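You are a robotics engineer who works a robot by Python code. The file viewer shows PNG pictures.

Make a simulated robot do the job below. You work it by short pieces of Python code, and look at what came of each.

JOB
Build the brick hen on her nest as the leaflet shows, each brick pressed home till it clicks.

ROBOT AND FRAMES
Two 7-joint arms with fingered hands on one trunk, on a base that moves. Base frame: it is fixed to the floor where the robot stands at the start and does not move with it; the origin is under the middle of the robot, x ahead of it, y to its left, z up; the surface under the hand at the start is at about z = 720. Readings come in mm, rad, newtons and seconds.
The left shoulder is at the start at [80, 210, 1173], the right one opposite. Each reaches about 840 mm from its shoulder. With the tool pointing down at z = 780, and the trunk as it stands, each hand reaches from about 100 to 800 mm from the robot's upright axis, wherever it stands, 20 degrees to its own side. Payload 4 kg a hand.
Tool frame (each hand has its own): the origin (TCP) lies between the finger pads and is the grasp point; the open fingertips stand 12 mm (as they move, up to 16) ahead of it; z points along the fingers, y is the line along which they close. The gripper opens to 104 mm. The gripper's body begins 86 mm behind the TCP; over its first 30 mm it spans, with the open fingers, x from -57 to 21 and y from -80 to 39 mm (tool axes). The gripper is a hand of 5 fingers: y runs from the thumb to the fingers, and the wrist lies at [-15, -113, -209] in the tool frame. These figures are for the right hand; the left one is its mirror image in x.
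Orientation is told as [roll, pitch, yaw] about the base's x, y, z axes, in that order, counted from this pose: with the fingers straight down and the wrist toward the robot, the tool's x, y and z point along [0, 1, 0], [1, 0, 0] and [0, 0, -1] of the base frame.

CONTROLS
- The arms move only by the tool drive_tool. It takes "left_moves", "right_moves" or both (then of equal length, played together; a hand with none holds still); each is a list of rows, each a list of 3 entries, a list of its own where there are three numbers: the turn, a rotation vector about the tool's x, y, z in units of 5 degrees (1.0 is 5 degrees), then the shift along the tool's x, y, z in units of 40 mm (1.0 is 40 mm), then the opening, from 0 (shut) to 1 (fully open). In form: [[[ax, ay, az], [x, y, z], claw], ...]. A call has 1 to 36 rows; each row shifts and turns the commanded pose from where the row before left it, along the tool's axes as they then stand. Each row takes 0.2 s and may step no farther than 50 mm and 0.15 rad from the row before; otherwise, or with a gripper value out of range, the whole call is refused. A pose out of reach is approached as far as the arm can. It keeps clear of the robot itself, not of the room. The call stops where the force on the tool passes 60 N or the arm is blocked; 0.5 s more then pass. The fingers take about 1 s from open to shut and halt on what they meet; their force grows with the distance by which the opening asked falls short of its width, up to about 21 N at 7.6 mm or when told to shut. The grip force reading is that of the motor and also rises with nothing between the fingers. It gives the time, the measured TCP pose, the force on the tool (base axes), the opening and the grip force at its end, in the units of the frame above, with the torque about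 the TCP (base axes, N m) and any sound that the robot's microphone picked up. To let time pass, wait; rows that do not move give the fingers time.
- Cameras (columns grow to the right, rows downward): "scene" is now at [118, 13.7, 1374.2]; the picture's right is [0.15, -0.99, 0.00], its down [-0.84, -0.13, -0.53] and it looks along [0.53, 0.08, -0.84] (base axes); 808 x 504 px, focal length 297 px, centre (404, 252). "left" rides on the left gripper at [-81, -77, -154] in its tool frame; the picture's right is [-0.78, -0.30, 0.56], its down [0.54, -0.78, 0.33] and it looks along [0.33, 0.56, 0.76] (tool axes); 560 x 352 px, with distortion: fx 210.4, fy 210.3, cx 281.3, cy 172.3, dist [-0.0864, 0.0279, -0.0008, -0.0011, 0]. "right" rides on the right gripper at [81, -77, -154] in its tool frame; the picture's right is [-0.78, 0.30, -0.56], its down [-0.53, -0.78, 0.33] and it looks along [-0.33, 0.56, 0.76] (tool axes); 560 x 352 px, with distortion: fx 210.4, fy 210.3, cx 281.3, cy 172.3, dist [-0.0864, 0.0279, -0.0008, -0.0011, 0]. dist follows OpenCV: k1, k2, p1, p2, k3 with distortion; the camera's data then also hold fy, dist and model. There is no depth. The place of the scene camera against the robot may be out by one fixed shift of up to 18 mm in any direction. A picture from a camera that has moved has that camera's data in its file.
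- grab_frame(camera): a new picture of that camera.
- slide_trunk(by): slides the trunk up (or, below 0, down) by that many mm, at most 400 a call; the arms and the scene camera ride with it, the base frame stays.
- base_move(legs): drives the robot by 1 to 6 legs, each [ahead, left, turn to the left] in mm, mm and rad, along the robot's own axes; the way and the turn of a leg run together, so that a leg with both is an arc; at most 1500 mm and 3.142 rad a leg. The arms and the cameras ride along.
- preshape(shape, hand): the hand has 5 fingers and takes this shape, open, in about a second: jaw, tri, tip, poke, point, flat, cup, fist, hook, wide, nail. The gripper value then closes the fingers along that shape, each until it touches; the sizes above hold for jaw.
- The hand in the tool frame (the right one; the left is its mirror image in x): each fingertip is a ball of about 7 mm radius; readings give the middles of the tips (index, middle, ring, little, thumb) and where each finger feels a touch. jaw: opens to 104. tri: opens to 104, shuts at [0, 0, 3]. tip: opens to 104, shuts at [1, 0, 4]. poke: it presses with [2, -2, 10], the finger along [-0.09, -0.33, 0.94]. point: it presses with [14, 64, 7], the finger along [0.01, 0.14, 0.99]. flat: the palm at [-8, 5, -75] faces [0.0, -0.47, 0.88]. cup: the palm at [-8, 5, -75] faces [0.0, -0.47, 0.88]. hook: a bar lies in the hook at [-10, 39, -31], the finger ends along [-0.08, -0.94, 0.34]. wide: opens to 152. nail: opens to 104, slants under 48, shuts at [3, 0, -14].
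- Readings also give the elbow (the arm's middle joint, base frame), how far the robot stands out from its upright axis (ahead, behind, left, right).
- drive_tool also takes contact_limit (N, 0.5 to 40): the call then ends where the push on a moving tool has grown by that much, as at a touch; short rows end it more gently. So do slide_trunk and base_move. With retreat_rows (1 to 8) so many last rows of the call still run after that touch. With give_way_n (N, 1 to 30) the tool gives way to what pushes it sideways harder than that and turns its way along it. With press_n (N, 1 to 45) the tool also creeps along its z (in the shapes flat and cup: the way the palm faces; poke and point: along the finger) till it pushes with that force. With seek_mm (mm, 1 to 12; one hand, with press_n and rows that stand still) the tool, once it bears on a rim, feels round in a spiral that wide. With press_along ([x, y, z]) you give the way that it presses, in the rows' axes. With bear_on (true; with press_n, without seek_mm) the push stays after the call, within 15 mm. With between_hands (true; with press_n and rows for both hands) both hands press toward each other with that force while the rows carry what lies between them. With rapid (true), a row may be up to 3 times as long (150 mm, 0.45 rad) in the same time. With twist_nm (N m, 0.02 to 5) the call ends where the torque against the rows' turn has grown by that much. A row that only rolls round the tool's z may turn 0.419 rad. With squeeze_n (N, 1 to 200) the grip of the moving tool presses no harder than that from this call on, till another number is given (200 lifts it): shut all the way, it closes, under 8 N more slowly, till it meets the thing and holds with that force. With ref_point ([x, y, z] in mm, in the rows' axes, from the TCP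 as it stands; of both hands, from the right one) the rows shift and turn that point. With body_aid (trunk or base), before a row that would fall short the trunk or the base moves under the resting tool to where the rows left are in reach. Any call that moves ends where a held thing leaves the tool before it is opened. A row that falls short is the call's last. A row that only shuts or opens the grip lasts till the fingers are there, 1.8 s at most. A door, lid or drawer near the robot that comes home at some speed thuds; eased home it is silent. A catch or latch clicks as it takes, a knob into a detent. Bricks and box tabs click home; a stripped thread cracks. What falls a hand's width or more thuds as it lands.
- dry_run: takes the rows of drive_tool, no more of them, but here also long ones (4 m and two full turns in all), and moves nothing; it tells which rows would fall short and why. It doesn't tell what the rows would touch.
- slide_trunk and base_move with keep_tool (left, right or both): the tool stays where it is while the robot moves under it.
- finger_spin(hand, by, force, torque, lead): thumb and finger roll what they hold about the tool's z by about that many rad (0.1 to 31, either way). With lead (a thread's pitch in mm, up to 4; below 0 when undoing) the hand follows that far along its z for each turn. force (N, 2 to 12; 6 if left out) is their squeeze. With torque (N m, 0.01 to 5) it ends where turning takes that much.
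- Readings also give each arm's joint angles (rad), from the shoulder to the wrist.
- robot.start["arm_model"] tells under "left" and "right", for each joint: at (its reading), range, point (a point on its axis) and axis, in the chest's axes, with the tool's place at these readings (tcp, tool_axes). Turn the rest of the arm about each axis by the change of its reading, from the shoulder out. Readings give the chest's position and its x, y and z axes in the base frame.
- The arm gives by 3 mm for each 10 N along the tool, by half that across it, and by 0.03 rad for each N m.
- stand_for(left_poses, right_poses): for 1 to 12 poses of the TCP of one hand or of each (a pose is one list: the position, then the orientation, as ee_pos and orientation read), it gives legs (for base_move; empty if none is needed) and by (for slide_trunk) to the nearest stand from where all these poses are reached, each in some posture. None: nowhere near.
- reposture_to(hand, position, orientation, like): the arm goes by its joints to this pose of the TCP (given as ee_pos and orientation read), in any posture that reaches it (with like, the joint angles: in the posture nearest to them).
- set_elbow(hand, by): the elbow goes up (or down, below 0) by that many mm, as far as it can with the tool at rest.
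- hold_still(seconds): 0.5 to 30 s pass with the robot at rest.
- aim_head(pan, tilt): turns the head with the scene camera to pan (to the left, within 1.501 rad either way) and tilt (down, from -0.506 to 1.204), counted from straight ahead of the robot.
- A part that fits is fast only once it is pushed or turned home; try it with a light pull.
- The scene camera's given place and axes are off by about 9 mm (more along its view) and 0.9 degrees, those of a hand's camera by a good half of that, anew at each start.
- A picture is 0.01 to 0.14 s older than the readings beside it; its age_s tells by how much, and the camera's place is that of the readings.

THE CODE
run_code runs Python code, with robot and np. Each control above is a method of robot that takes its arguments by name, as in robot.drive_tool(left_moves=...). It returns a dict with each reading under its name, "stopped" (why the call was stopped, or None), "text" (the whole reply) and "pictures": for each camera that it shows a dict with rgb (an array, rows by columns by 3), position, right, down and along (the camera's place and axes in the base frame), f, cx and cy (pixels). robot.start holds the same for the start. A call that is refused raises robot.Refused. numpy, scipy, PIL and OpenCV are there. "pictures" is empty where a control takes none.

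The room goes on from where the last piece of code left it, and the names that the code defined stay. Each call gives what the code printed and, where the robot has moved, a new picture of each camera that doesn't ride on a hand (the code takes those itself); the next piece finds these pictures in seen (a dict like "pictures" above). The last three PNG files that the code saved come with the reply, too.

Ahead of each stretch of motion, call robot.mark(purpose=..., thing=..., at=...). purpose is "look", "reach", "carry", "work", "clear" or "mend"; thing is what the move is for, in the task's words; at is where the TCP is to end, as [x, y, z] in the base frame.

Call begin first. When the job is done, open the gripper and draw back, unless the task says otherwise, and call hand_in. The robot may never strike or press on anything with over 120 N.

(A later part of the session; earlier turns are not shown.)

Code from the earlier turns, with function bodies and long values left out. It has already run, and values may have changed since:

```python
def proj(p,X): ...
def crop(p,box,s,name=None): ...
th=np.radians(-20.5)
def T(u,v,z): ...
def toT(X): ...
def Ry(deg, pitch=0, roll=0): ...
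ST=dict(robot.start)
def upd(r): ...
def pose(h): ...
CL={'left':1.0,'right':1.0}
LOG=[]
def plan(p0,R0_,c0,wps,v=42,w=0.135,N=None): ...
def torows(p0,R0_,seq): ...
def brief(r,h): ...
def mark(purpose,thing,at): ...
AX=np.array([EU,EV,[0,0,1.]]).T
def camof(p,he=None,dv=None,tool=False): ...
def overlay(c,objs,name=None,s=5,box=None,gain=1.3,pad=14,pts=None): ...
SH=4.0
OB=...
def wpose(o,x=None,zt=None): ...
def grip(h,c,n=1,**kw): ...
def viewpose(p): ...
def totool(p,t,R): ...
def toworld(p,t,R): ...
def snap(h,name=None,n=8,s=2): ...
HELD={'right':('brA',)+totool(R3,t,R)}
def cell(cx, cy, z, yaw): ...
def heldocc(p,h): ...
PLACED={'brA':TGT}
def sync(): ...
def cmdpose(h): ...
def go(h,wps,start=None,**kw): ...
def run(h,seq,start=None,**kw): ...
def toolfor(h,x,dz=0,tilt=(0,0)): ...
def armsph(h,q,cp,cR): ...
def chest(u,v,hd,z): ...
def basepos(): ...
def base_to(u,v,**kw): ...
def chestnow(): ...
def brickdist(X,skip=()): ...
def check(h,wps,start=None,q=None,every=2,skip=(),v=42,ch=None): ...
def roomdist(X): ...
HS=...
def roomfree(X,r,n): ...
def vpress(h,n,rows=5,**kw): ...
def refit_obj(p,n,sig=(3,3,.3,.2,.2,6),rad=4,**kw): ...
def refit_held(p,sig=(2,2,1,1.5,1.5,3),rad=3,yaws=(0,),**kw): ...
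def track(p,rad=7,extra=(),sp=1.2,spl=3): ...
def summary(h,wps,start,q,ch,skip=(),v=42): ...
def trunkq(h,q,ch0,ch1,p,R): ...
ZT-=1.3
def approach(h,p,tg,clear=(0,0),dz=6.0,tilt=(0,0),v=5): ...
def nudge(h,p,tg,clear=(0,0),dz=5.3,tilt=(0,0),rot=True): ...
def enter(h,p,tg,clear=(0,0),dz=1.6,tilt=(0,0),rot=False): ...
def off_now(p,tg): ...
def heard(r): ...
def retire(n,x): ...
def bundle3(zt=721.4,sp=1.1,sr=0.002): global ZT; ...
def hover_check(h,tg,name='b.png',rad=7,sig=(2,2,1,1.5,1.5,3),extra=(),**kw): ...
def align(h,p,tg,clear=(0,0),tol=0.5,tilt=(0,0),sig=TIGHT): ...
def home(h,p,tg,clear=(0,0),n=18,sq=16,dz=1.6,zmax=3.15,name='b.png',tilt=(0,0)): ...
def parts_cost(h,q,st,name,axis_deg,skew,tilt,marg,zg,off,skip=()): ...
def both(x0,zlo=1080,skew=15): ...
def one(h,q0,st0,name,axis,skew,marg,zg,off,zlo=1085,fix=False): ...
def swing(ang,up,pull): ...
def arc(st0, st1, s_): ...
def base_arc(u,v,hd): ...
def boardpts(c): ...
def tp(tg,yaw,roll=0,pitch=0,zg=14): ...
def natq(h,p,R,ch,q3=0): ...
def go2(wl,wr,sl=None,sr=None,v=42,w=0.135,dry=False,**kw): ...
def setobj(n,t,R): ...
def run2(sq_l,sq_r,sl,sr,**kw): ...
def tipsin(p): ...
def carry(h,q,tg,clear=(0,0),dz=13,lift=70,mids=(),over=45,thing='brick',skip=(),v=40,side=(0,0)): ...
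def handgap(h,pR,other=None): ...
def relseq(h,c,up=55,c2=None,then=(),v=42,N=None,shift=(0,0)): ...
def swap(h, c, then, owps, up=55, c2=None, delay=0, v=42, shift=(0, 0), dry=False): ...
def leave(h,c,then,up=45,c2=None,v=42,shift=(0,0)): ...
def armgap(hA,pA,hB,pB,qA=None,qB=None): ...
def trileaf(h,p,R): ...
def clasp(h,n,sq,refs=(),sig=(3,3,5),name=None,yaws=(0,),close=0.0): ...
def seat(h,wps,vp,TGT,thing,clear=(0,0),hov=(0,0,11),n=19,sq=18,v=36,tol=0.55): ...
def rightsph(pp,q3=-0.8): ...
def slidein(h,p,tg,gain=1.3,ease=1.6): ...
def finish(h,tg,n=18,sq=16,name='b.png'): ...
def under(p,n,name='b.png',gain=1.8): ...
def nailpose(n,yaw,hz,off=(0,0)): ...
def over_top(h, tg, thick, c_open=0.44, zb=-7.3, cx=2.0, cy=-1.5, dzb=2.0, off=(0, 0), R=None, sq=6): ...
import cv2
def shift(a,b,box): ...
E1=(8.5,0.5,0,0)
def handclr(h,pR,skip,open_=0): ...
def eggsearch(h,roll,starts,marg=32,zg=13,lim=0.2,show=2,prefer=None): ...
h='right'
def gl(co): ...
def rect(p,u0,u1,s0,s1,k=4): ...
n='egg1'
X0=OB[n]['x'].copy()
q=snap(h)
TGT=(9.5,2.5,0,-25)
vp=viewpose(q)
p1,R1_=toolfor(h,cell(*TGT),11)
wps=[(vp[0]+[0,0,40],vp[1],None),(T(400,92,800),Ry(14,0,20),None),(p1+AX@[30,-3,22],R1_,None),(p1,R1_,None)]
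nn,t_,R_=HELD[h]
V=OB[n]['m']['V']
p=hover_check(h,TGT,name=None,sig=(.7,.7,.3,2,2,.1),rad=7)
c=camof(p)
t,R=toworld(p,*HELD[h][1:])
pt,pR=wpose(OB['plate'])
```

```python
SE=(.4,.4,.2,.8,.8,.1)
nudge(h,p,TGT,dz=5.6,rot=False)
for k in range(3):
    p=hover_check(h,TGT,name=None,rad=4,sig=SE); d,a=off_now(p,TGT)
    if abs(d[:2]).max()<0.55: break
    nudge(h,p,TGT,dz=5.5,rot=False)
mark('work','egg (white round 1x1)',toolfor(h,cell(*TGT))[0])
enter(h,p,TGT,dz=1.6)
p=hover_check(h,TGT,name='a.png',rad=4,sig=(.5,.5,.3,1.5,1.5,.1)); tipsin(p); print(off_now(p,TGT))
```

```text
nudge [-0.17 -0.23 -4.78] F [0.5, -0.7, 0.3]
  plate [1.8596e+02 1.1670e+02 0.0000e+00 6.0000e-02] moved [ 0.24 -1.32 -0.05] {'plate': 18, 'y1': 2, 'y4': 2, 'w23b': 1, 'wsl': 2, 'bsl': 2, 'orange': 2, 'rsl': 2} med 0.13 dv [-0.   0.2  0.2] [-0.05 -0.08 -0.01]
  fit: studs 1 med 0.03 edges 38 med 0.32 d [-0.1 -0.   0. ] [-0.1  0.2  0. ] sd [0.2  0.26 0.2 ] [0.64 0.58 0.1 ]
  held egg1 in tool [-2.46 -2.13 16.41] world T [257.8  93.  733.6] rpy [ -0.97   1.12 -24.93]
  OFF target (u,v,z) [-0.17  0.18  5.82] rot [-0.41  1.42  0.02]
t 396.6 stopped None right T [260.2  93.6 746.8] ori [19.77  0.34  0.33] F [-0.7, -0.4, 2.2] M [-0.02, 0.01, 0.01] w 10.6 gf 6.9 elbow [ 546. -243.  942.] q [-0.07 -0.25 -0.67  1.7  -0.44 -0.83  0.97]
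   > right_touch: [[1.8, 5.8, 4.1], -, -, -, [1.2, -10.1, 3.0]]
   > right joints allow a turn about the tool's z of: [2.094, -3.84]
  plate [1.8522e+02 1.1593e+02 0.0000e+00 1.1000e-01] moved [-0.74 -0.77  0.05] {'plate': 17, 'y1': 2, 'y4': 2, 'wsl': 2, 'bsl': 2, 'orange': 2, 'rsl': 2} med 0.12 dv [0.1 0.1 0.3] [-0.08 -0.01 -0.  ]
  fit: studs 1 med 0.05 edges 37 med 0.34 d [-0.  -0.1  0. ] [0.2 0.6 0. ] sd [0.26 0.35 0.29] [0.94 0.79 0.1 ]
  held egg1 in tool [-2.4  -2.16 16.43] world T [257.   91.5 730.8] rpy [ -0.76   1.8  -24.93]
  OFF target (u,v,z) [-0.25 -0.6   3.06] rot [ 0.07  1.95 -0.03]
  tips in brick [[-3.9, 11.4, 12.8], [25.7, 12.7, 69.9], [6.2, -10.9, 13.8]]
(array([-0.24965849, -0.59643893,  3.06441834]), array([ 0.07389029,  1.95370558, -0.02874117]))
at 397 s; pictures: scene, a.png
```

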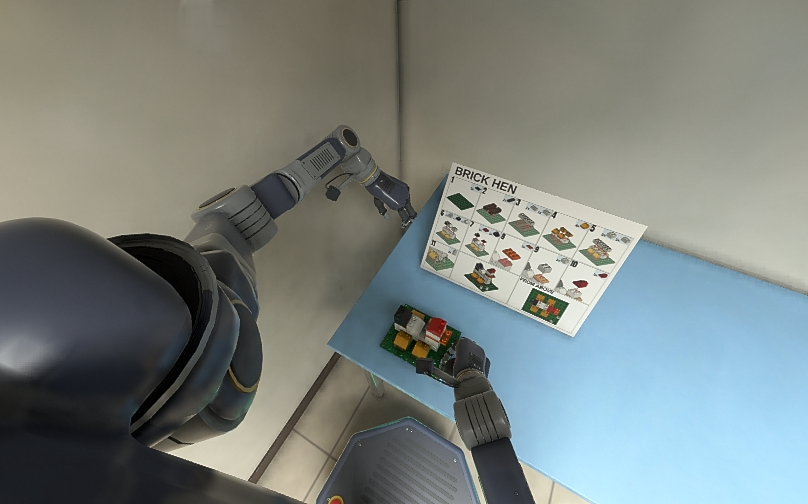

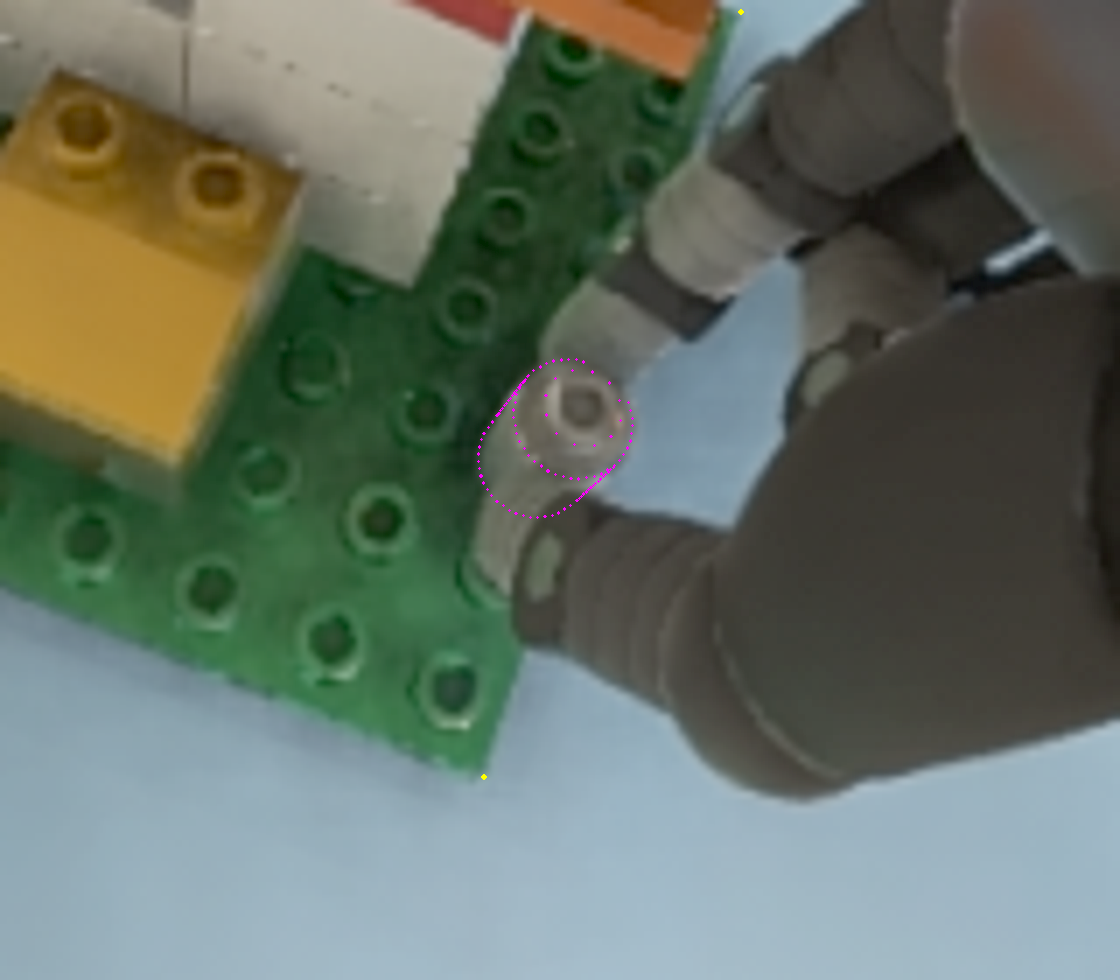

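```python
r=vpress(h,9,5,squeeze_n=11)
p=hover_check(h,TGT,name='a.png',rad=4,sig=(1,1,1.5,2,2,.1)); tipsin(p); print(heard(r))
```

```text
t 397.8 stopped None right T [259.2  94.9 746.7] ori [19.88  0.23  0.33] F [-2.3, -0.2, 8.6] M [0.01, 0.02, 0.02] w 11.1 gf 11.2 elbow [ 546. -243.  942.] q [-0.07 -0.25 -0.67  1.69 -0.44 -0.82  0.97]
   > right_touch: [[1.1, 4.8, 4.5], -, -, -, [1.9, -9.8, 2.7]]
   > right joints allow a turn about the tool's z of: [2.094, -3.84]
   tips [[1.3, 9.2, 4.9], [-8.3, -2.2, -58.9], [0.9, -14.8, 3.1]]
  plate [1.8449e+02 1.1650e+02 0.0000e+00 1.6000e-01] moved [-0.73  0.56  0.05] {'plate': 18, 'y1': 2, 'y4': 2, 'wsl': 2, 'bsl': 2, 'orange': 2, 'rsl': 2} med 0.10 dv [ 0.1 -0.1 -0.6] [-0.06 -0.01  0.  ]
  fit: studs 1 med 0.02 edges 38 med 0.36 d [-0.   0.1  0.2] [-0.1 -0.   0. ] sd [0.32 0.63 1.26] [1.35 0.94 0.1 ]
  held egg1 in tool [-2.38 -2.04 16.2 ] world T [256.   92.6 730.1] rpy [ -0.75   1.95 -24.93]
  OFF target (u,v,z) [-0.51 -0.05  2.33] rot [ 0.14  2.09 -0.07]
  tips in brick [[-4.9, 10.2, 11.8], [25.7, 12.5, 69.7], [6.2, -11.1, 13.6]]
False
at 398 s; pictures: scene, a.png
```

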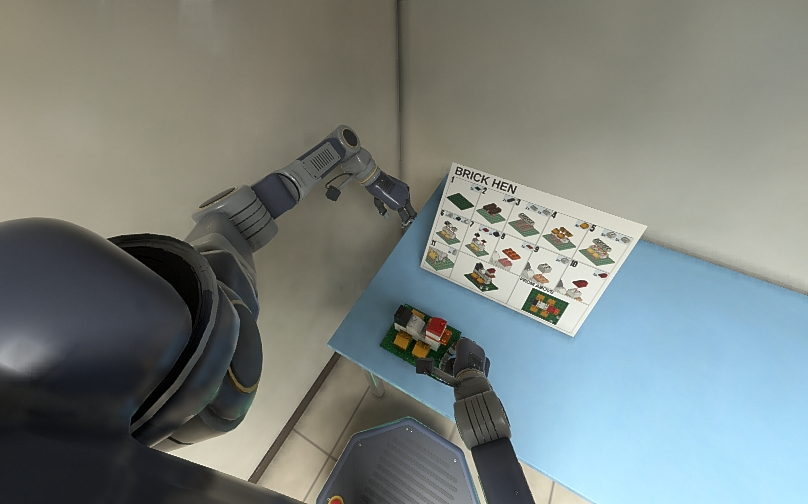

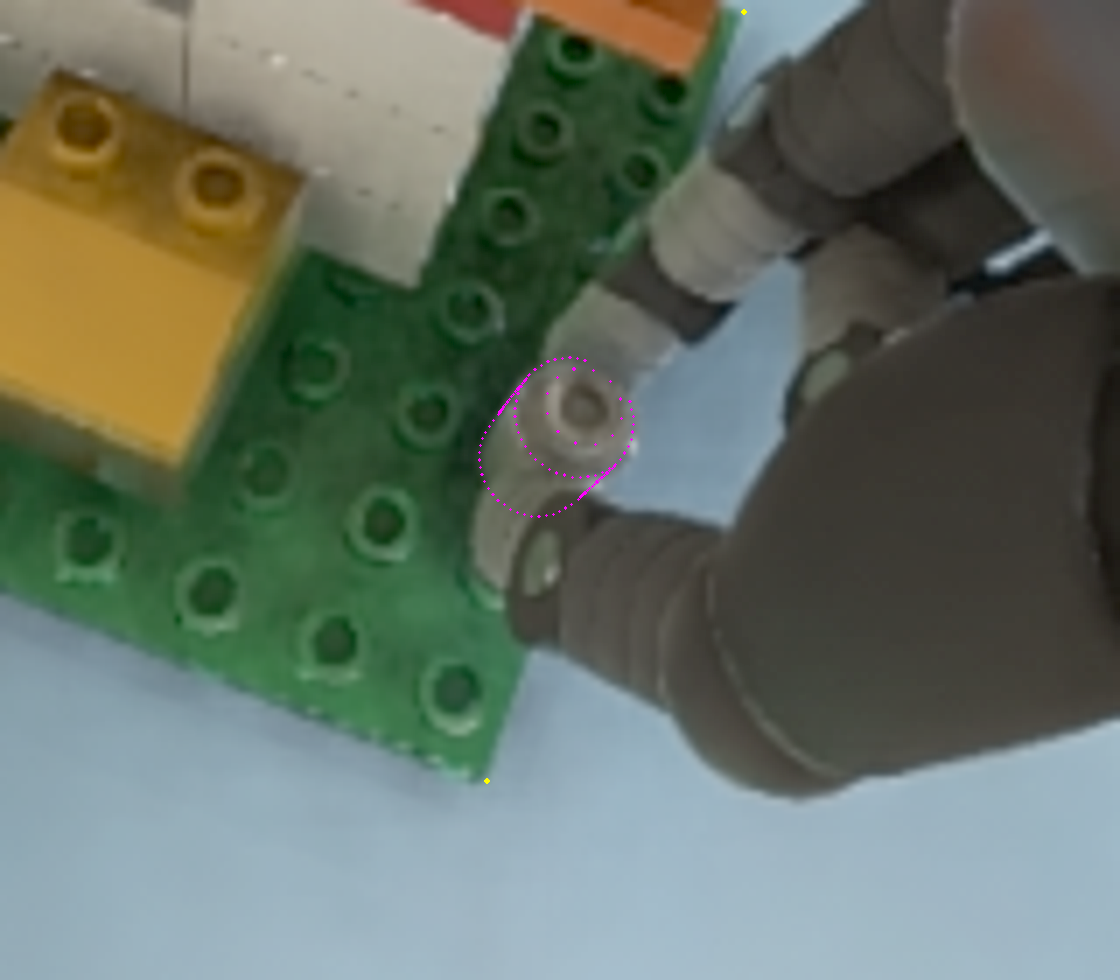

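```python
r=vpress(h,15,5,squeeze_n=15)
p=hover_check(h,TGT,name='a.png',rad=4,sig=(1,1,1.5,2,2,.1)); tipsin(p); print(heard(r))
```

```text
t 399.1 stopped None right T [260.9  96.8 742.3] ori [20.   -0.11  0.33] F [-1.8, -0.3, 17.8] M [0.06, 0.09, 0.06] w 8.7 gf 14.9 elbow [ 546. -243.  942.] q [-0.07 -0.25 -0.66  1.67 -0.43 -0.79  0.97]
   > right_touch: [[3.2, 7.2, 6.0], -, -, -, [0.0, -10.0, 5.5]]
   > right joints allow a turn about the tool's z of: [2.094, -3.665]
   > heard: click
   tips [[4.6, 9.9, 4.7], [-8.3, -2.2, -58.9], [1.0, -14.1, 3.2]]
  plate [184.44 117.59   0.     0.44] moved [-0.05  1.1   0.28] {'plate': 18, 'y1': 2, 'y4': 2, 'w23b': 1, 'wsl': 2, 'bsl': 2, 'orange': 2, 'rsl': 2} med 0.12 dv [ 0.  -0.2 -0.5] [-0.07  0.08  0.  ]
  fit: studs 1 med 0.11 edges 34 med 0.27 d [-1.4 -0.2 -0. ] [ 0.9 -0.5 -0. ] sd [0.35 0.63 1.25] [1.35 1.03 0.1 ]
  held egg1 in tool [-1.06 -1.59 16.62] world T [256.2  95.  725.8] rpy [  0.38   1.77 -24.92]
  OFF target (u,v,z) [-0.39  0.88 -1.98] rot [ 1.09  1.45 -0.37]
  tips in brick [[-6.4, 9.9, 12.9], [27.8, 13.8, 69.2], [7.3, -10.1, 13.6]]
True
at 399 s; pictures: scene, a.png
```

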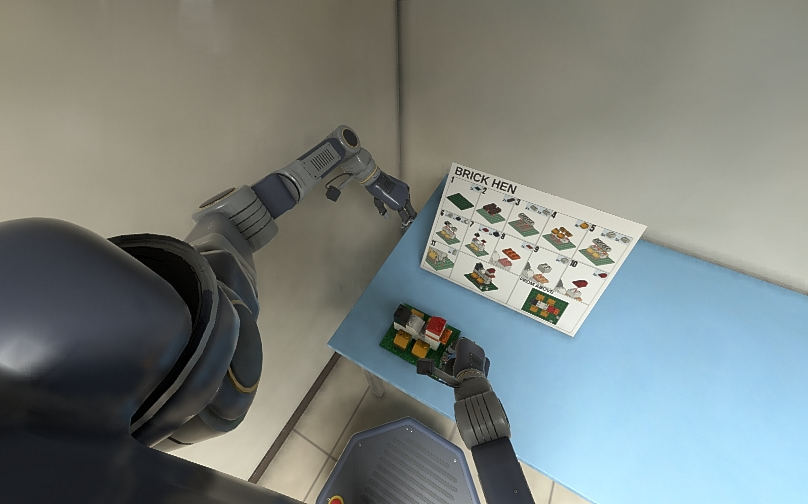

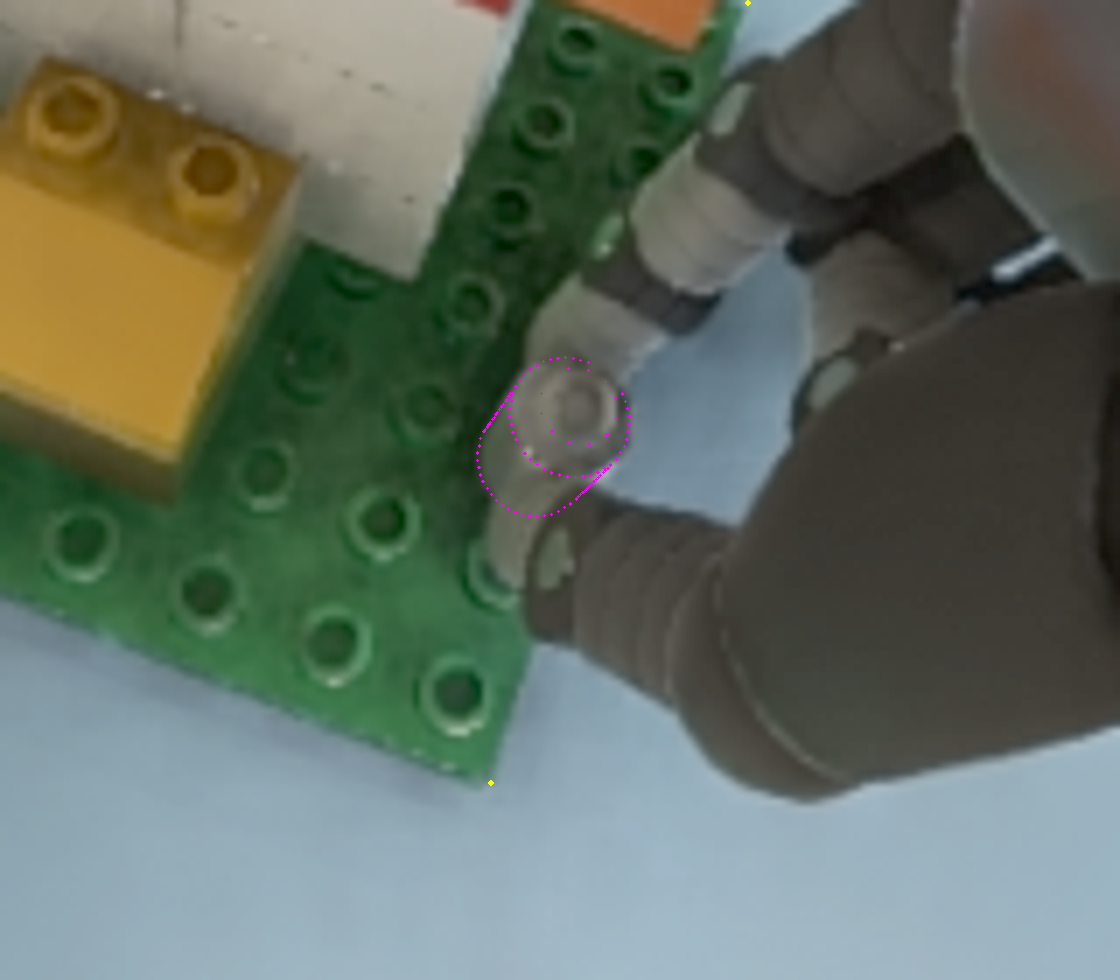

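```python
PLACED[n]=TGT; sync()
ql=np.array(ST['left_joint angles']); sl=cmdpose('left'); b0,hd0=basepos(); z0=ST['chest position'][2]; print(b0,hd0,z0)
def ride(pR,st):
    c0,R0=chest(*b0,hd0,z0); c1,R1=chest(*st); M=R1@R0.T; return c1+M@(pR[0]-c0),M@pR[1]
def trial(st,yaw,roll,pitch):
    RE=Ry(yaw,pitch,roll); g=T(158.4,552.4,ZT+12.5)-RE[:,2]*3; s0=ride(sl,st); print(st,yaw,roll,pitch,toT(s0[0]).round(),end='')
    return summary('left',[(g+AX@[-55,5,55],RE,0),(g+AX@[-8,0,22],RE,0),(g,RE,0)],s0,ql,chest(*st),['egg2'])
for st in [(340,-15,0,z0),(340,-15,-6,z0),(340,-15,0,z0-50),(340,-15,-6,z0-50)]:
    for yaw in (-102,-110,-118):
        trial(st,yaw,17,3)
for pitch in (0,4):
  for roll in (15,20):
    print(pitch,roll,[ (yaw,round(handclr('left',tp(E1,yaw,roll=roll,pitch=pitch,zg=12.5),('plate','egg2'),8)[0])) for yaw in range(-85,-44,8)])
```

```text
[ 320.1 -230.7] 0.33188561139502376 1229.0
(340, -15, 0, 1229.0) -102 17 3 [ 10. 558. 836.]    err 0 leaf 17 wall 73 brick 56 body 214 lim 0.57(j4) step 0.10 q [ 0.56  0.91 -1.31  0.6   1.8  -1.14 -2.15] el [ -10.  253. 1042.]
(340, -15, 0, 1229.0) -110 17 3 [ 10. 558. 836.]    err 0 leaf 14 wall 68 brick 55 body 211 lim 0.40(j4) step 0.12 q [ 0.46  0.96 -1.28  0.44  1.85 -1.25 -2.32] el [   6.  274. 1052.]
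(340, -15, 0, 1229.0) -118 17 3 [ 10. 558. 836.]    err 0 leaf 2 wall 65 brick 54 body 207 lim 0.18(j4) step 0.13 q [ 0.32  1.01 -1.25  0.21  1.88 -1.37 -2.51] el [  33.  298. 1066.]
(340, -15, -6, 1229.0) -102 17 3 [ 72. 589. 836.]    err 0 leaf 19 wall 107 brick 56 body 224 lim 0.67(j4) step 0.11 q [ 0.79  0.87 -1.35  0.74  1.75 -1.14 -2.11] el [ -18.  251. 1033.]
(340, -15, -6, 1229.0) -110 17 3 [ 72. 589. 836.]    err 0 leaf 19 wall 110 brick 55 body 223 lim 0.57(j4) step 0.13 q [ 0.69  0.91 -1.33  0.6   1.79 -1.24 -2.26] el [  -7.  271. 1043.]
(340, -15, -6, 1229.0) -118 17 3 [ 72. 589. 836.]    err 0 leaf 11 wall 103 brick 54 body 221 lim 0.41(j4) step 0.14 q [ 0.59  0.96 -1.31  0.45  1.83 -1.35 -2.42] el [  10.  293. 1053.]
(340, -15, 0, 1179.0) -102 17 3 [ 10. 558. 786.]    err 0 leaf 24 wall 73 brick 52 body 227 lim 0.66(j4) step 0.07 q [ 0.66  0.96 -1.35  0.8   1.76 -1.18 -1.99] el [ -34.  245. 1004.]
(340, -15, 0, 1179.0) -110 17 3 [ 10. 558. 786.]    err 0 leaf 25 wall 68 brick 50 body 226 lim 0.58(j6) step 0.08 q [ 0.58  1.   -1.32  0.67  1.81 -1.28 -2.14] el [ -22.  264. 1013.]
(340, -15, 0, 1179.0) -118 17 3 [ 10. 558. 786.]    err 0 leaf 18 wall 65 brick 49 body 223 lim 0.48(j6) step 0.10 q [ 0.48  1.04 -1.3   0.52  1.84 -1.39 -2.3 ] el [  -6.  283. 1023.]
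(340, -15, -6, 1179.0) -102 17 3 [ 72. 589. 786.]    err 0 leaf 25 wall 96 brick 50 body 236 lim 0.66(j6) step 0.14 q [ 0.87  0.92 -1.38  0.92  1.72 -1.18 -1.96] el [-39. 245. 996.]
(340, -15, -6, 1179.0) -110 17 3 [ 72. 589. 786.]    err 0 leaf 28 wall 104 brick 50 body 236 lim 0.59(j6) step 0.09 q [ 0.79  0.96 -1.36  0.81  1.77 -1.28 -2.11] el [ -30.  263. 1005.]
(340, -15, -6, 1179.0) -118 17 3 [ 72. 589. 786.]    err 0 leaf 23 wall 104 brick 49 body 235 lim 0.50(j6) step 0.10 q [ 0.71  1.   -1.34  0.68  1.8  -1.38 -2.25] el [ -18.  282. 1014.]
0 15 [(-85, 2), (-77, 5), (-69, 6), (-61, 1), (-53, -5), (-45, -10)]
0 20 [(-85, 2), (-77, 5), (-69, 7), (-61, 6), (-53, 2), (-45, -3)]
4 15 [(-85, 2), (-77, 5), (-69, 3), (-61, -2), (-53, -6), (-45, -8)]
4 20 [(-85, 2), (-77, 5), (-69, 7), (-61, 5), (-53, 1), (-45, -2)]
at 399 s; pictures: scene
```

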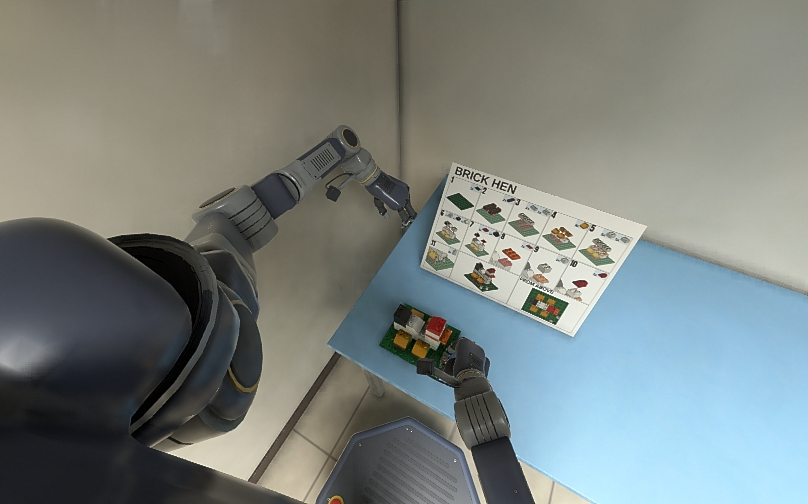

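```python
a0=pose(h)[0]; RR=(T(590,10,940),Ry(25,0,10))
then=[(a0+AX@[45,-5,55],Ry(2,0,20),0.33),(T(430,70,880),Ry(15,0,16),0.45),(RR[0],RR[1],0.5)]
s_,sq=relseq(h,0.26,16,0.28,then)
qq=np.array(ST[h+'_joint angles']); print([round(handclr(h,(a,R),('plate','egg1'),12)[0]) for a,R,_ in sq])
d=robot.dry_run(right_moves=torows(*s_,sq)); print(d['text'][:30],len(sq)); assert 'every row' in d['text']
mark('clear','egg (white round 1x1)',RR[0])
r=run(h,sq,start=s_)
p=snap(h); track(p,6); crop(p,(0,0,560,352),2,'b.png')
for s_ in np.linspace(0,1,5):
    st=(320+20*s_,-231+214*s_,0.3,z0-55)
    print([np.round([x.min() for x in roomfree(*armsph(k,np.array(ST[k+'_joint angles']),*chest(*st))[:2],len(HS))]) for k in ('left','right')])
```

```text
err 0 leaf 166 wall 438 brick 409 body 32 lim 0.00(j6) step 0.31 q [-0.32 -0.25  1.29  2.35  1.05 -2.01 -0.73] el [ 537. -236.  940.]
[18, 18, 18, 18, 25, 47, 76, 109, 147, 186, 225, 266, 305, 337, 351]
every row is in reach
right fi 15
t 402.9 stopped None right T [589.   11.3 940.4] ori [ 9.8   0.29 25.08] F [-0.7, -0.8, 0.5] M [-0.02, -0.01, 0.0] w 50.4 gf 0.2 elbow [ 536. -238.  942.] q [-0.33 -0.26  1.31  2.35  1.06 -2.01 -0.73]
   > right joints allow a turn about the tool's z of: [0.349, -2.269]
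  plate [ 1.8285e+02  1.1790e+02  0.0000e+00 -1.1000e-01] moved [-1.59  0.31 -0.56] {'plate': 15, 'y1': 1, 'y4': 2, 'wsl': 1, 'orange': 2, 'rsl': 2} med 0.14 dv [ 0.3 -0.   0.1] [-0.01  0.06  0.  ]
[array([39., 35., 67.]), array([306., 651., 102.])]
[array([30., 40., 67.]), array([261., 597., 102.])]
[array([46., 45., 67.]), array([218., 544., 102.])]
[array([77., 50., 67.]), array([177., 490., 102.])]
[array([115.,  55.,  67.]), array([138., 437., 102.])]
at 403 s; pictures: scene, b.png
```

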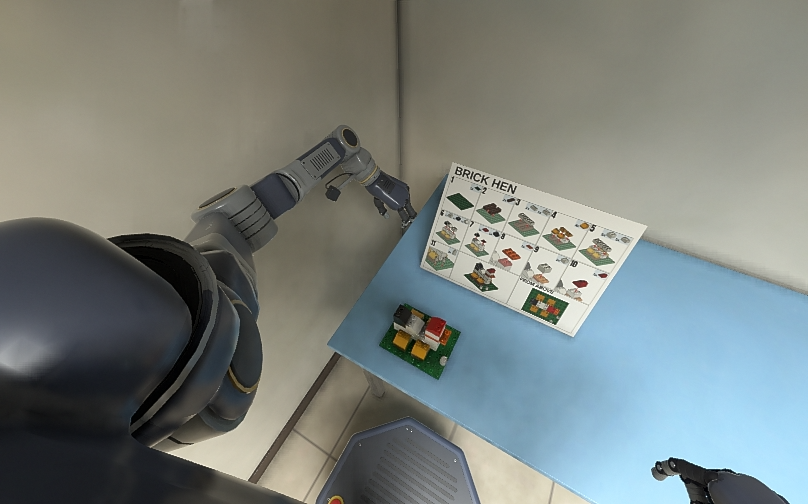

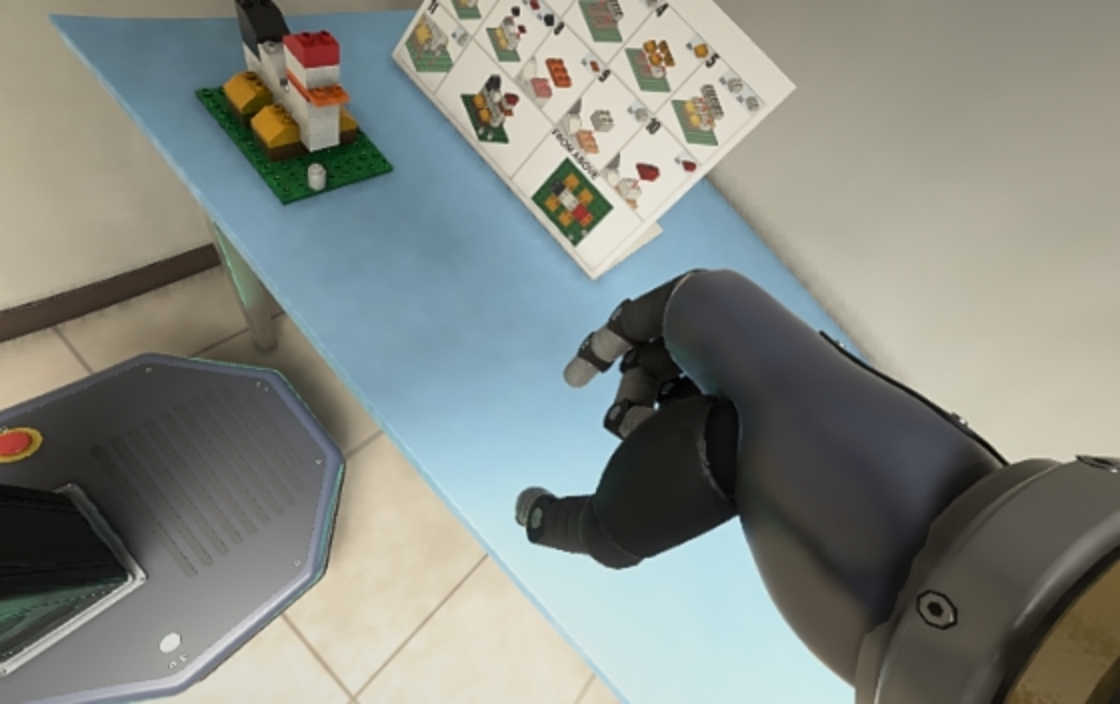

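```python
print([l for l in robot.start['text'].split('\n') if 'stands out' in l])
import re
vals=np.array([eval(m) for t_ in LOG for m in re.findall(r'stands out: (\[.*?\])',t_)]); print(vals.min(0))
print(sorted({tuple(eval(m)) for t_ in LOG for m in re.findall(r'robot x, y, heading: (\[.*?\])',t_)}))
print([np.r_[toT([x,y,0])[:2],np.degrees(a-th)].round() for x,y,a in sorted({tuple(eval(m)) for t_ in LOG for m in re.findall(r'robot x, y, heading: (\[.*?\])',t_)})])
c=camof(p)
def ray(c,uv):
    K=np.array([[c['f'],0,c['cx']],[0,c['fy'],c['cy']],[0,0,1]]); xy=cv2.undistortPoints(np.array([[uv]],float),K,np.array(c['dist'])).ravel()
    return c['right']*xy[0]+c['down']*xy[1]+c['along']
for z in (200,260,320):
    print(z,[toT(c['position']+ray(c,np.array(uv)/2)*(z-c['position'][2])/ray(c,np.array(uv)/2)[2])[:2].round().tolist() for uv in [(0,390),(150,353),(280,370),(345,465),(320,580),(185,695),(0,704)]])
d_=ray(c,np.array((263,347))/2); print('leg foot',toT(c['position']-d_*c['position'][2]/d_[2]))
```

```text
['stands out: [553.0, 270.0, 339.0, 282.0]']
[366. 270. 283. 275.]
[(16.7, 205.1, -0.355), (16.8, 205.0, -0.355), (16.8, 205.1, -0.355), (18.4, 205.2, -0.359), (18.5, 205.2, -0.359), (76.3, 138.8, -0.359), (76.3, 138.9, -0.359), (76.4, 138.9, -0.359), (85.7, 222.0, -0.35), (85.8, 222.0, -0.352), (85.8, 222.0, -0.35), (92.4, 164.3, -0.356), (92.4, 164.4, -0.356), (92.5, 164.3, -0.356), (92.5, 164.4, -0.356), (190.1, -21.9, 0.135), (190.1, -21.8, 0.133), (206.7, 136.0, -0.361), (206.7, 136.0, -0.36), (206.8, 136.0, -0.361), (264.3, 119.9, -0.359), (264.3, 121.3, -0.367), (264.4, 119.9, -0.359), (264.5, 119.9, -0.359), (278.0, 124.4, -0.358), (278.1, 124.4, -0.358)]
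[array([ 360., -290.,    0.]), array([ 360., -289.,    0.]), array([ 360., -289.,    0.]), array([ 359., -288.,   -0.]), array([ 359., -288.,   -0.]), array([ 401., -210.,   -0.]), array([ 401., -210.,   -0.]), array([ 401., -210.,   -0.]), array([ 320., -231.,    0.]), array([ 320., -231.,    0.]), array([ 320., -231.,    0.]), array([ 372., -204.,    0.]), array([ 372., -204.,    0.]), array([ 372., -204.,    0.]), array([ 372., -204.,    0.]), array([512., -48.,  28.]), array([512., -48.,  28.]), array([358., -87.,  -0.]), array([358., -87.,  -0.]), array([358., -87.,  -0.]), array([353., -28.,  -0.]), array([352., -28.,  -1.]), array([353., -28.,  -0.]), array([353., -28.,  -0.]), array([344., -16.,  -0.]), array([344., -16.,  -0.])]
200 [[17.0, -304.0], [55.0, -133.0], [202.0, 19.0], [433.0, 7.0], [570.0, -137.0], [570.0, -342.0], [426.0, -450.0]]
260 [[54.0, -289.0], [90.0, -130.0], [227.0, 13.0], [442.0, 1.0], [570.0, -133.0], [570.0, -325.0], [436.0, -425.0]]
320 [[90.0, -274.0], [124.0, -126.0], [251.0, 6.0], [451.0, -5.0], [570.0, -130.0], [570.0, -307.0], [445.0, -401.0]]
leg foot [48.3 42.   0. ]
at 403 s; pictures: none, as the robot has not moved
```

```python
h='left'; n='egg2'
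mark('reach','second egg (white round 1x1)',T(158.4,552.4,ZT+16))
r=upd(robot.slide_trunk(by=-55)); print(r['stopped'],ST['chest position']); brief(r,'left')
r=base_to(345,-18)
print(ST['chest position'])
p=snap(h); crop(p,(0,0,560,352),2,'b.png')
overlay(camof(p),[(OB[n]['m'],wpose(OB[n]))],'a.png',s=10,pad=35,gain=1.4)
```

```text
None [84.6, 222.9, 1174.5]
t 404.2 stopped None left T [-12.5 339.4 781.1] ori [  9.91  -1.95 -86.93] F [-0.5, -0.1, 1.1] M [0.0, -0.01, 0.03] w 39.6 gf 0.0 elbow [-103.   16. 1037.] q [ 0.8   1.12 -1.3   0.65  1.8  -1.35 -1.9 ]
base (array([346.1, -24.2]), np.float64(0.2745898318819414)) stopped None
t 405.8 stopped None left T [ 11.9 555.1 780.1] ori [  9.8   -1.83 -86.93] F [-0.1, -0.6, -0.5] M [0.0, 0.01, -0.02] w 39.6 gf 0.0 elbow [ -73.  231. 1040.] q [ 0.81  1.12 -1.3   0.66  1.8  -1.35 -1.9 ]
t 405.8 stopped None right T [616.1 225.9 884.9] ori [ 9.91  0.4  25.14] F [0.3, -0.8, -0.4] M [0.01, 0.06, 0.02] w 50.4 gf 0.1 elbow [562. -29. 886.] q [-0.32 -0.27  1.31  2.35  1.08 -2.   -0.73]
[280.2, 124.3, 1173.4]
at 406 s; pictures: scene, b.png, a.png
```

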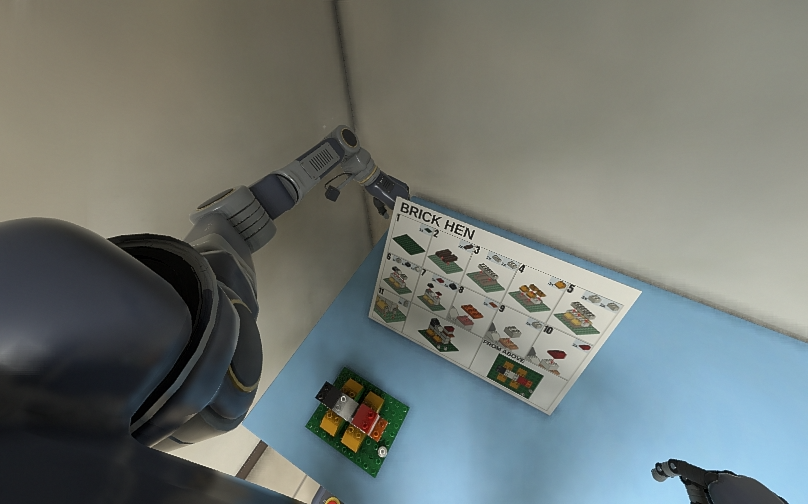

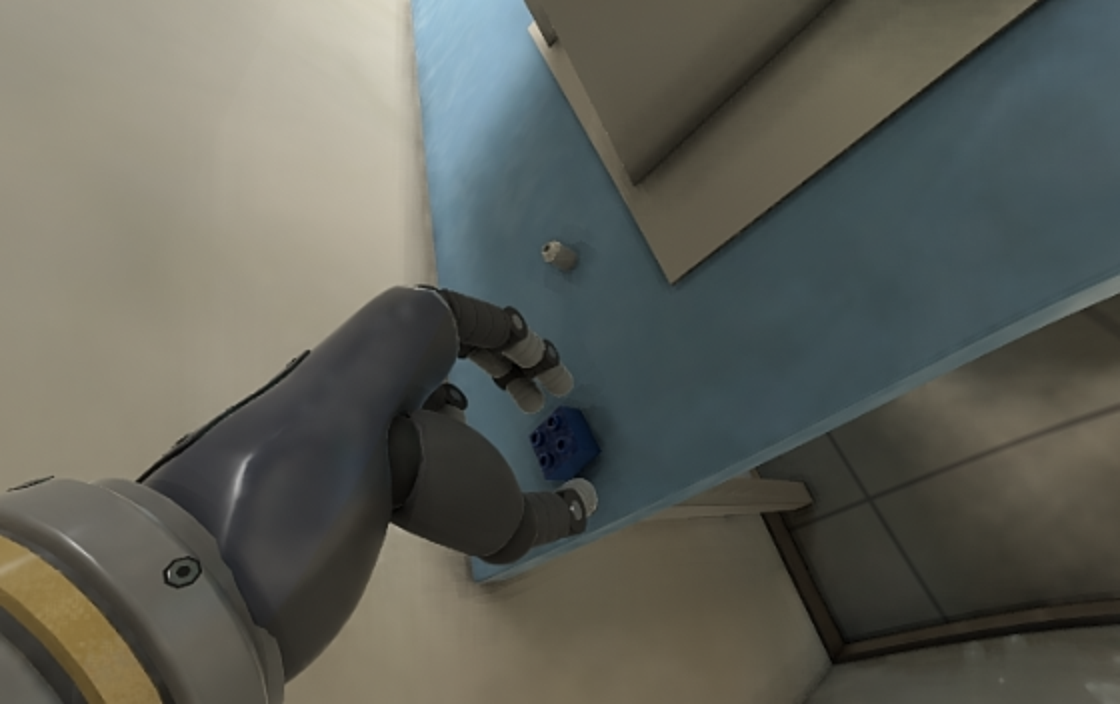

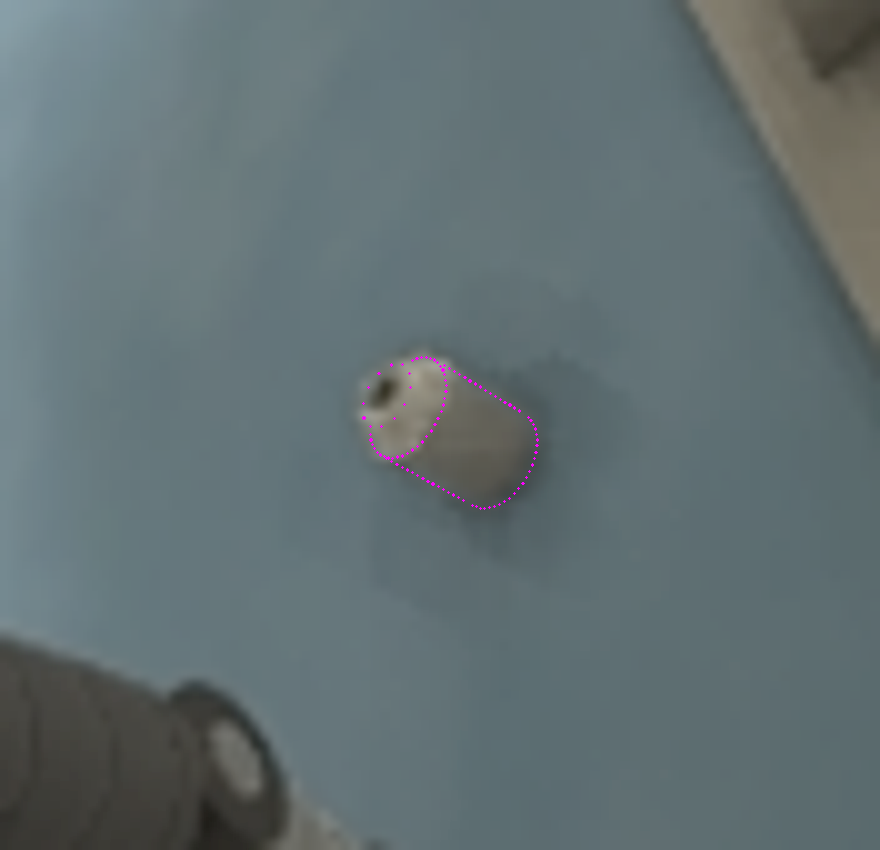

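```python
refit_obj(p,n,sig=(3,3,.3,.2,.2,.1),rad=3)
sl=cmdpose(h); ql=np.array(ST['left_joint angles'])
for yaw in (-100,-104,-108):
  for roll,pitch in ((15,0),(15,3),(18,3)):
    RE=Ry(yaw,pitch,roll); g=T(*OB[n]['x'][:2],ZT+12.5)-RE@[-0.9,-1.5,3.4]; print(yaw,roll,pitch,end='')
    summary(h,[(g+AX@[-50,3,42],RE,0),(g+AX@[-6,0,28],RE,0),(g,RE,0)],sl,ql,chestnow(),[n])
RE=Ry(-104,2,15); g=T(*OB[n]['x'][:2],ZT+12.5)-RE@[-0.9,-1.5,3.4]
check(h,[(g+AX@[-50,3,42],RE,0),(g+AX@[-6,0,28],RE,0),(g,RE,0)],start=sl,every=1,skip=[n],v=25)
```

```text
fit: studs 1 med 0.15 edges 50 med 0.30 d [ 0.5 -0.1  0. ] [-0.  0. -0.] sd [0.58 0.38 0.3 ] [0.2 0.2 0.1]
   egg2 [1.589e+02 5.523e+02 0.000e+00 4.000e-01] was [1.584e+02 5.524e+02 0.000e+00 4.000e-01]
-100 15 0    err 0 leaf 13 wall 78 brick 48 body 230 lim 0.67(j6) step 0.07 q [ 0.64  0.99 -1.37  0.84  1.72 -1.16 -1.87] el [ -33.  248. 1006.]
-100 15 3    err 0 leaf 20 wall 75 brick 47 body 229 lim 0.66(j4) step 0.07 q [ 0.64  0.99 -1.34  0.79  1.76 -1.19 -1.93] el [ -30.  248. 1003.]
-100 18 3    err 0 leaf 22 wall 75 brick 47 body 228 lim 0.67(j6) step 0.08 q [ 0.68  0.96 -1.34  0.85  1.75 -1.15 -1.95] el [-36. 237. 997.]
-104 15 0    err 0 leaf 13 wall 78 brick 47 body 230 lim 0.66(j6) step 0.06 q [ 0.61  1.01 -1.36  0.78  1.74 -1.21 -1.96] el [ -28.  256. 1009.]
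-104 15 3    err 0 leaf 21 wall 76 brick 46 body 228 lim 0.64(j6) step 0.07 q [ 0.6   1.   -1.33  0.73  1.79 -1.24 -2.01] el [ -25.  256. 1007.]
-104 18 3    err 0 leaf 23 wall 75 brick 46 body 228 lim 0.66(j6) step 0.07 q [ 0.65  0.98 -1.33  0.79  1.77 -1.2  -2.03] el [ -31.  246. 1001.]
-108 15 0    err 0 leaf 15 wall 76 brick 46 body 229 lim 0.63(j6) step 0.07 q [ 0.58  1.03 -1.35  0.72  1.76 -1.26 -2.03] el [ -22.  264. 1013.]
-108 15 3    err 0 leaf 21 wall 74 brick 45 body 227 lim 0.60(j6) step 0.09 q [ 0.56  1.02 -1.32  0.66  1.81 -1.29 -2.09] el [ -18.  265. 1012.]
-108 18 3    err 0 leaf 24 wall 74 brick 45 body 227 lim 0.63(j6) step 0.09 q [ 0.61  1.   -1.32  0.73  1.79 -1.26 -2.11] el [ -25.  254. 1005.]
0 [ 25. 553. 781.] err 0 hand 106(13) arm 123 wall 71 tab 64 brick 50(2 blue) q [ 0.8   1.11 -1.3   0.68  1.8  -1.35 -1.91] el [ -72.  232. 1035.]
1 [ 48. 554. 780.] err 0 hand 91(6) arm 107 wall 89 tab 63 brick 48(4 blue) q [ 0.78  1.1  -1.31  0.71  1.8  -1.35 -1.94] el [ -67.  236. 1032.]
2 [ 74. 554. 779.] err 0 hand 73(6) arm 88 wall 96 tab 62 brick 47(4 blue) q [ 0.74  1.09 -1.31  0.73  1.8  -1.35 -1.97] el [ -60.  242. 1030.]
3 [ 99. 554. 778.] err 0 hand 56(6) arm 68 wall 104 tab 60 brick 46(4 blue) q [ 0.7   1.09 -1.32  0.74  1.8  -1.36 -2.02] el [ -52.  249. 1028.]
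4 [124. 554. 774.] err 0 hand 49(18) arm 48 wall 110 tab 57 brick 54(4 blue) q [ 0.68  1.07 -1.32  0.79  1.79 -1.32 -1.98] el [ -46.  251. 1024.]
5 [147. 552. 764.] err 0 hand 34(18) arm 29 wall 118 tab 46 brick 64(4 blue) q [ 0.65  1.04 -1.33  0.81  1.77 -1.27 -1.95] el [ -38.  253. 1017.]
6 [158. 552. 746.] err 0 hand 34(18) arm 20 wall 126 tab 29 brick 66(4 blue) q [ 0.62  1.02 -1.34  0.77  1.77 -1.24 -1.97] el [ -30.  255. 1011.]
7 [160. 552. 737.] err 0 hand 37(18) arm 19 wall 130 tab 20 brick 67(4 blue) q [ 0.6   1.01 -1.34  0.75  1.77 -1.23 -1.99] el [ -26.  256. 1008.]
at 406 s; pictures: scene
```

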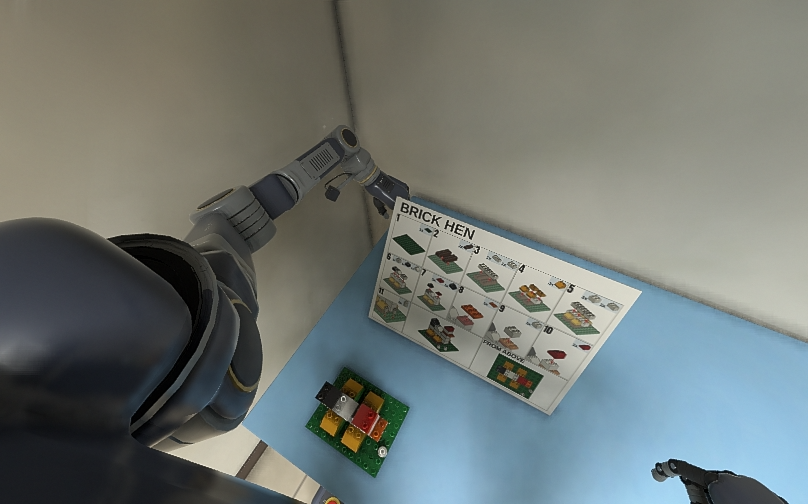

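```python
RE=Ry(-104,5,19); g=T(*OB[n]['x'][:2],ZT+12.5)-RE@[-0.9,-1.5,3.4]
wps=[(g+AX@[-50,3,42],RE,0.45),(g+AX@[-4,0,30],RE,0.33)]
summary(h,wps+[(g,RE,0)],sl,ql,chestnow(),[n]); print([ (yaw,round(handclr('left',tp(E1,yaw,roll=19,pitch=5,zg=12.5),('plate','egg2'),8)[0])) for yaw in range(-85,-52,4)])
r=upd(robot.preshape(shape='tip',hand='left')); CL[h]=min(1.0,ST['left_width']/104)
go(h,wps,v=26)
p=snap(h); refit_obj(p,n,sig=(3,3,.3,.2,.2,.1),rad=3)
overlay(camof(p),[(OB[n]['m'],wpose(OB[n]))],'a.png',s=10,pad=35,gain=1.4); crop(p,(0,0,560,352),2,'b.png')
print([x.min().round() for x in roomfree(*armsph(h,np.array(ST[h+'_joint angles']),*chestnow())[:2],len(HS))])
```

```text
err 0 leaf 28 wall 74 brick 45 body 227 lim 0.66(j6) step 0.09 q [ 0.65  0.96 -1.31  0.77  1.8  -1.21 -2.07] el [-30. 243. 997.]
[(-85, 2), (-81, 3), (-77, 5), (-73, 6), (-69, 8), (-65, 6), (-61, 4), (-57, 2), (-53, 0)]
t 408.6 stopped None left T [156.8 550.4 767.9] ori [  18.96   -4.81 -104.  ] F [0.0, 0.2, -0.1] M [0.0, 0.01, 0.02] w 38.5 gf 4.3 elbow [ -42.  236. 1005.] q [ 0.69  0.99 -1.29  0.85  1.76 -1.25 -2.  ]
   > left joints allow a turn about the tool's z of: [1.396, -4.887]
   err [ 0.8 -1.4  0.4] [ 0.18 -0.04  0.06]
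  fit: studs 1 med 0.10 edges 53 med 0.38 d [ 1.3 -0.3  0. ] [ 0. -0. -0.] sd [0.36 0.34 0.3 ] [0.2 0.2 0.1]
   egg2 [1.602e+02 5.519e+02 0.000e+00 4.000e-01] was [1.589e+02 5.523e+02 0.000e+00 4.000e-01]
[np.float64(30.0), np.float64(116.0), np.float64(51.0)]
at 409 s; pictures: scene, a.png, b.png
```

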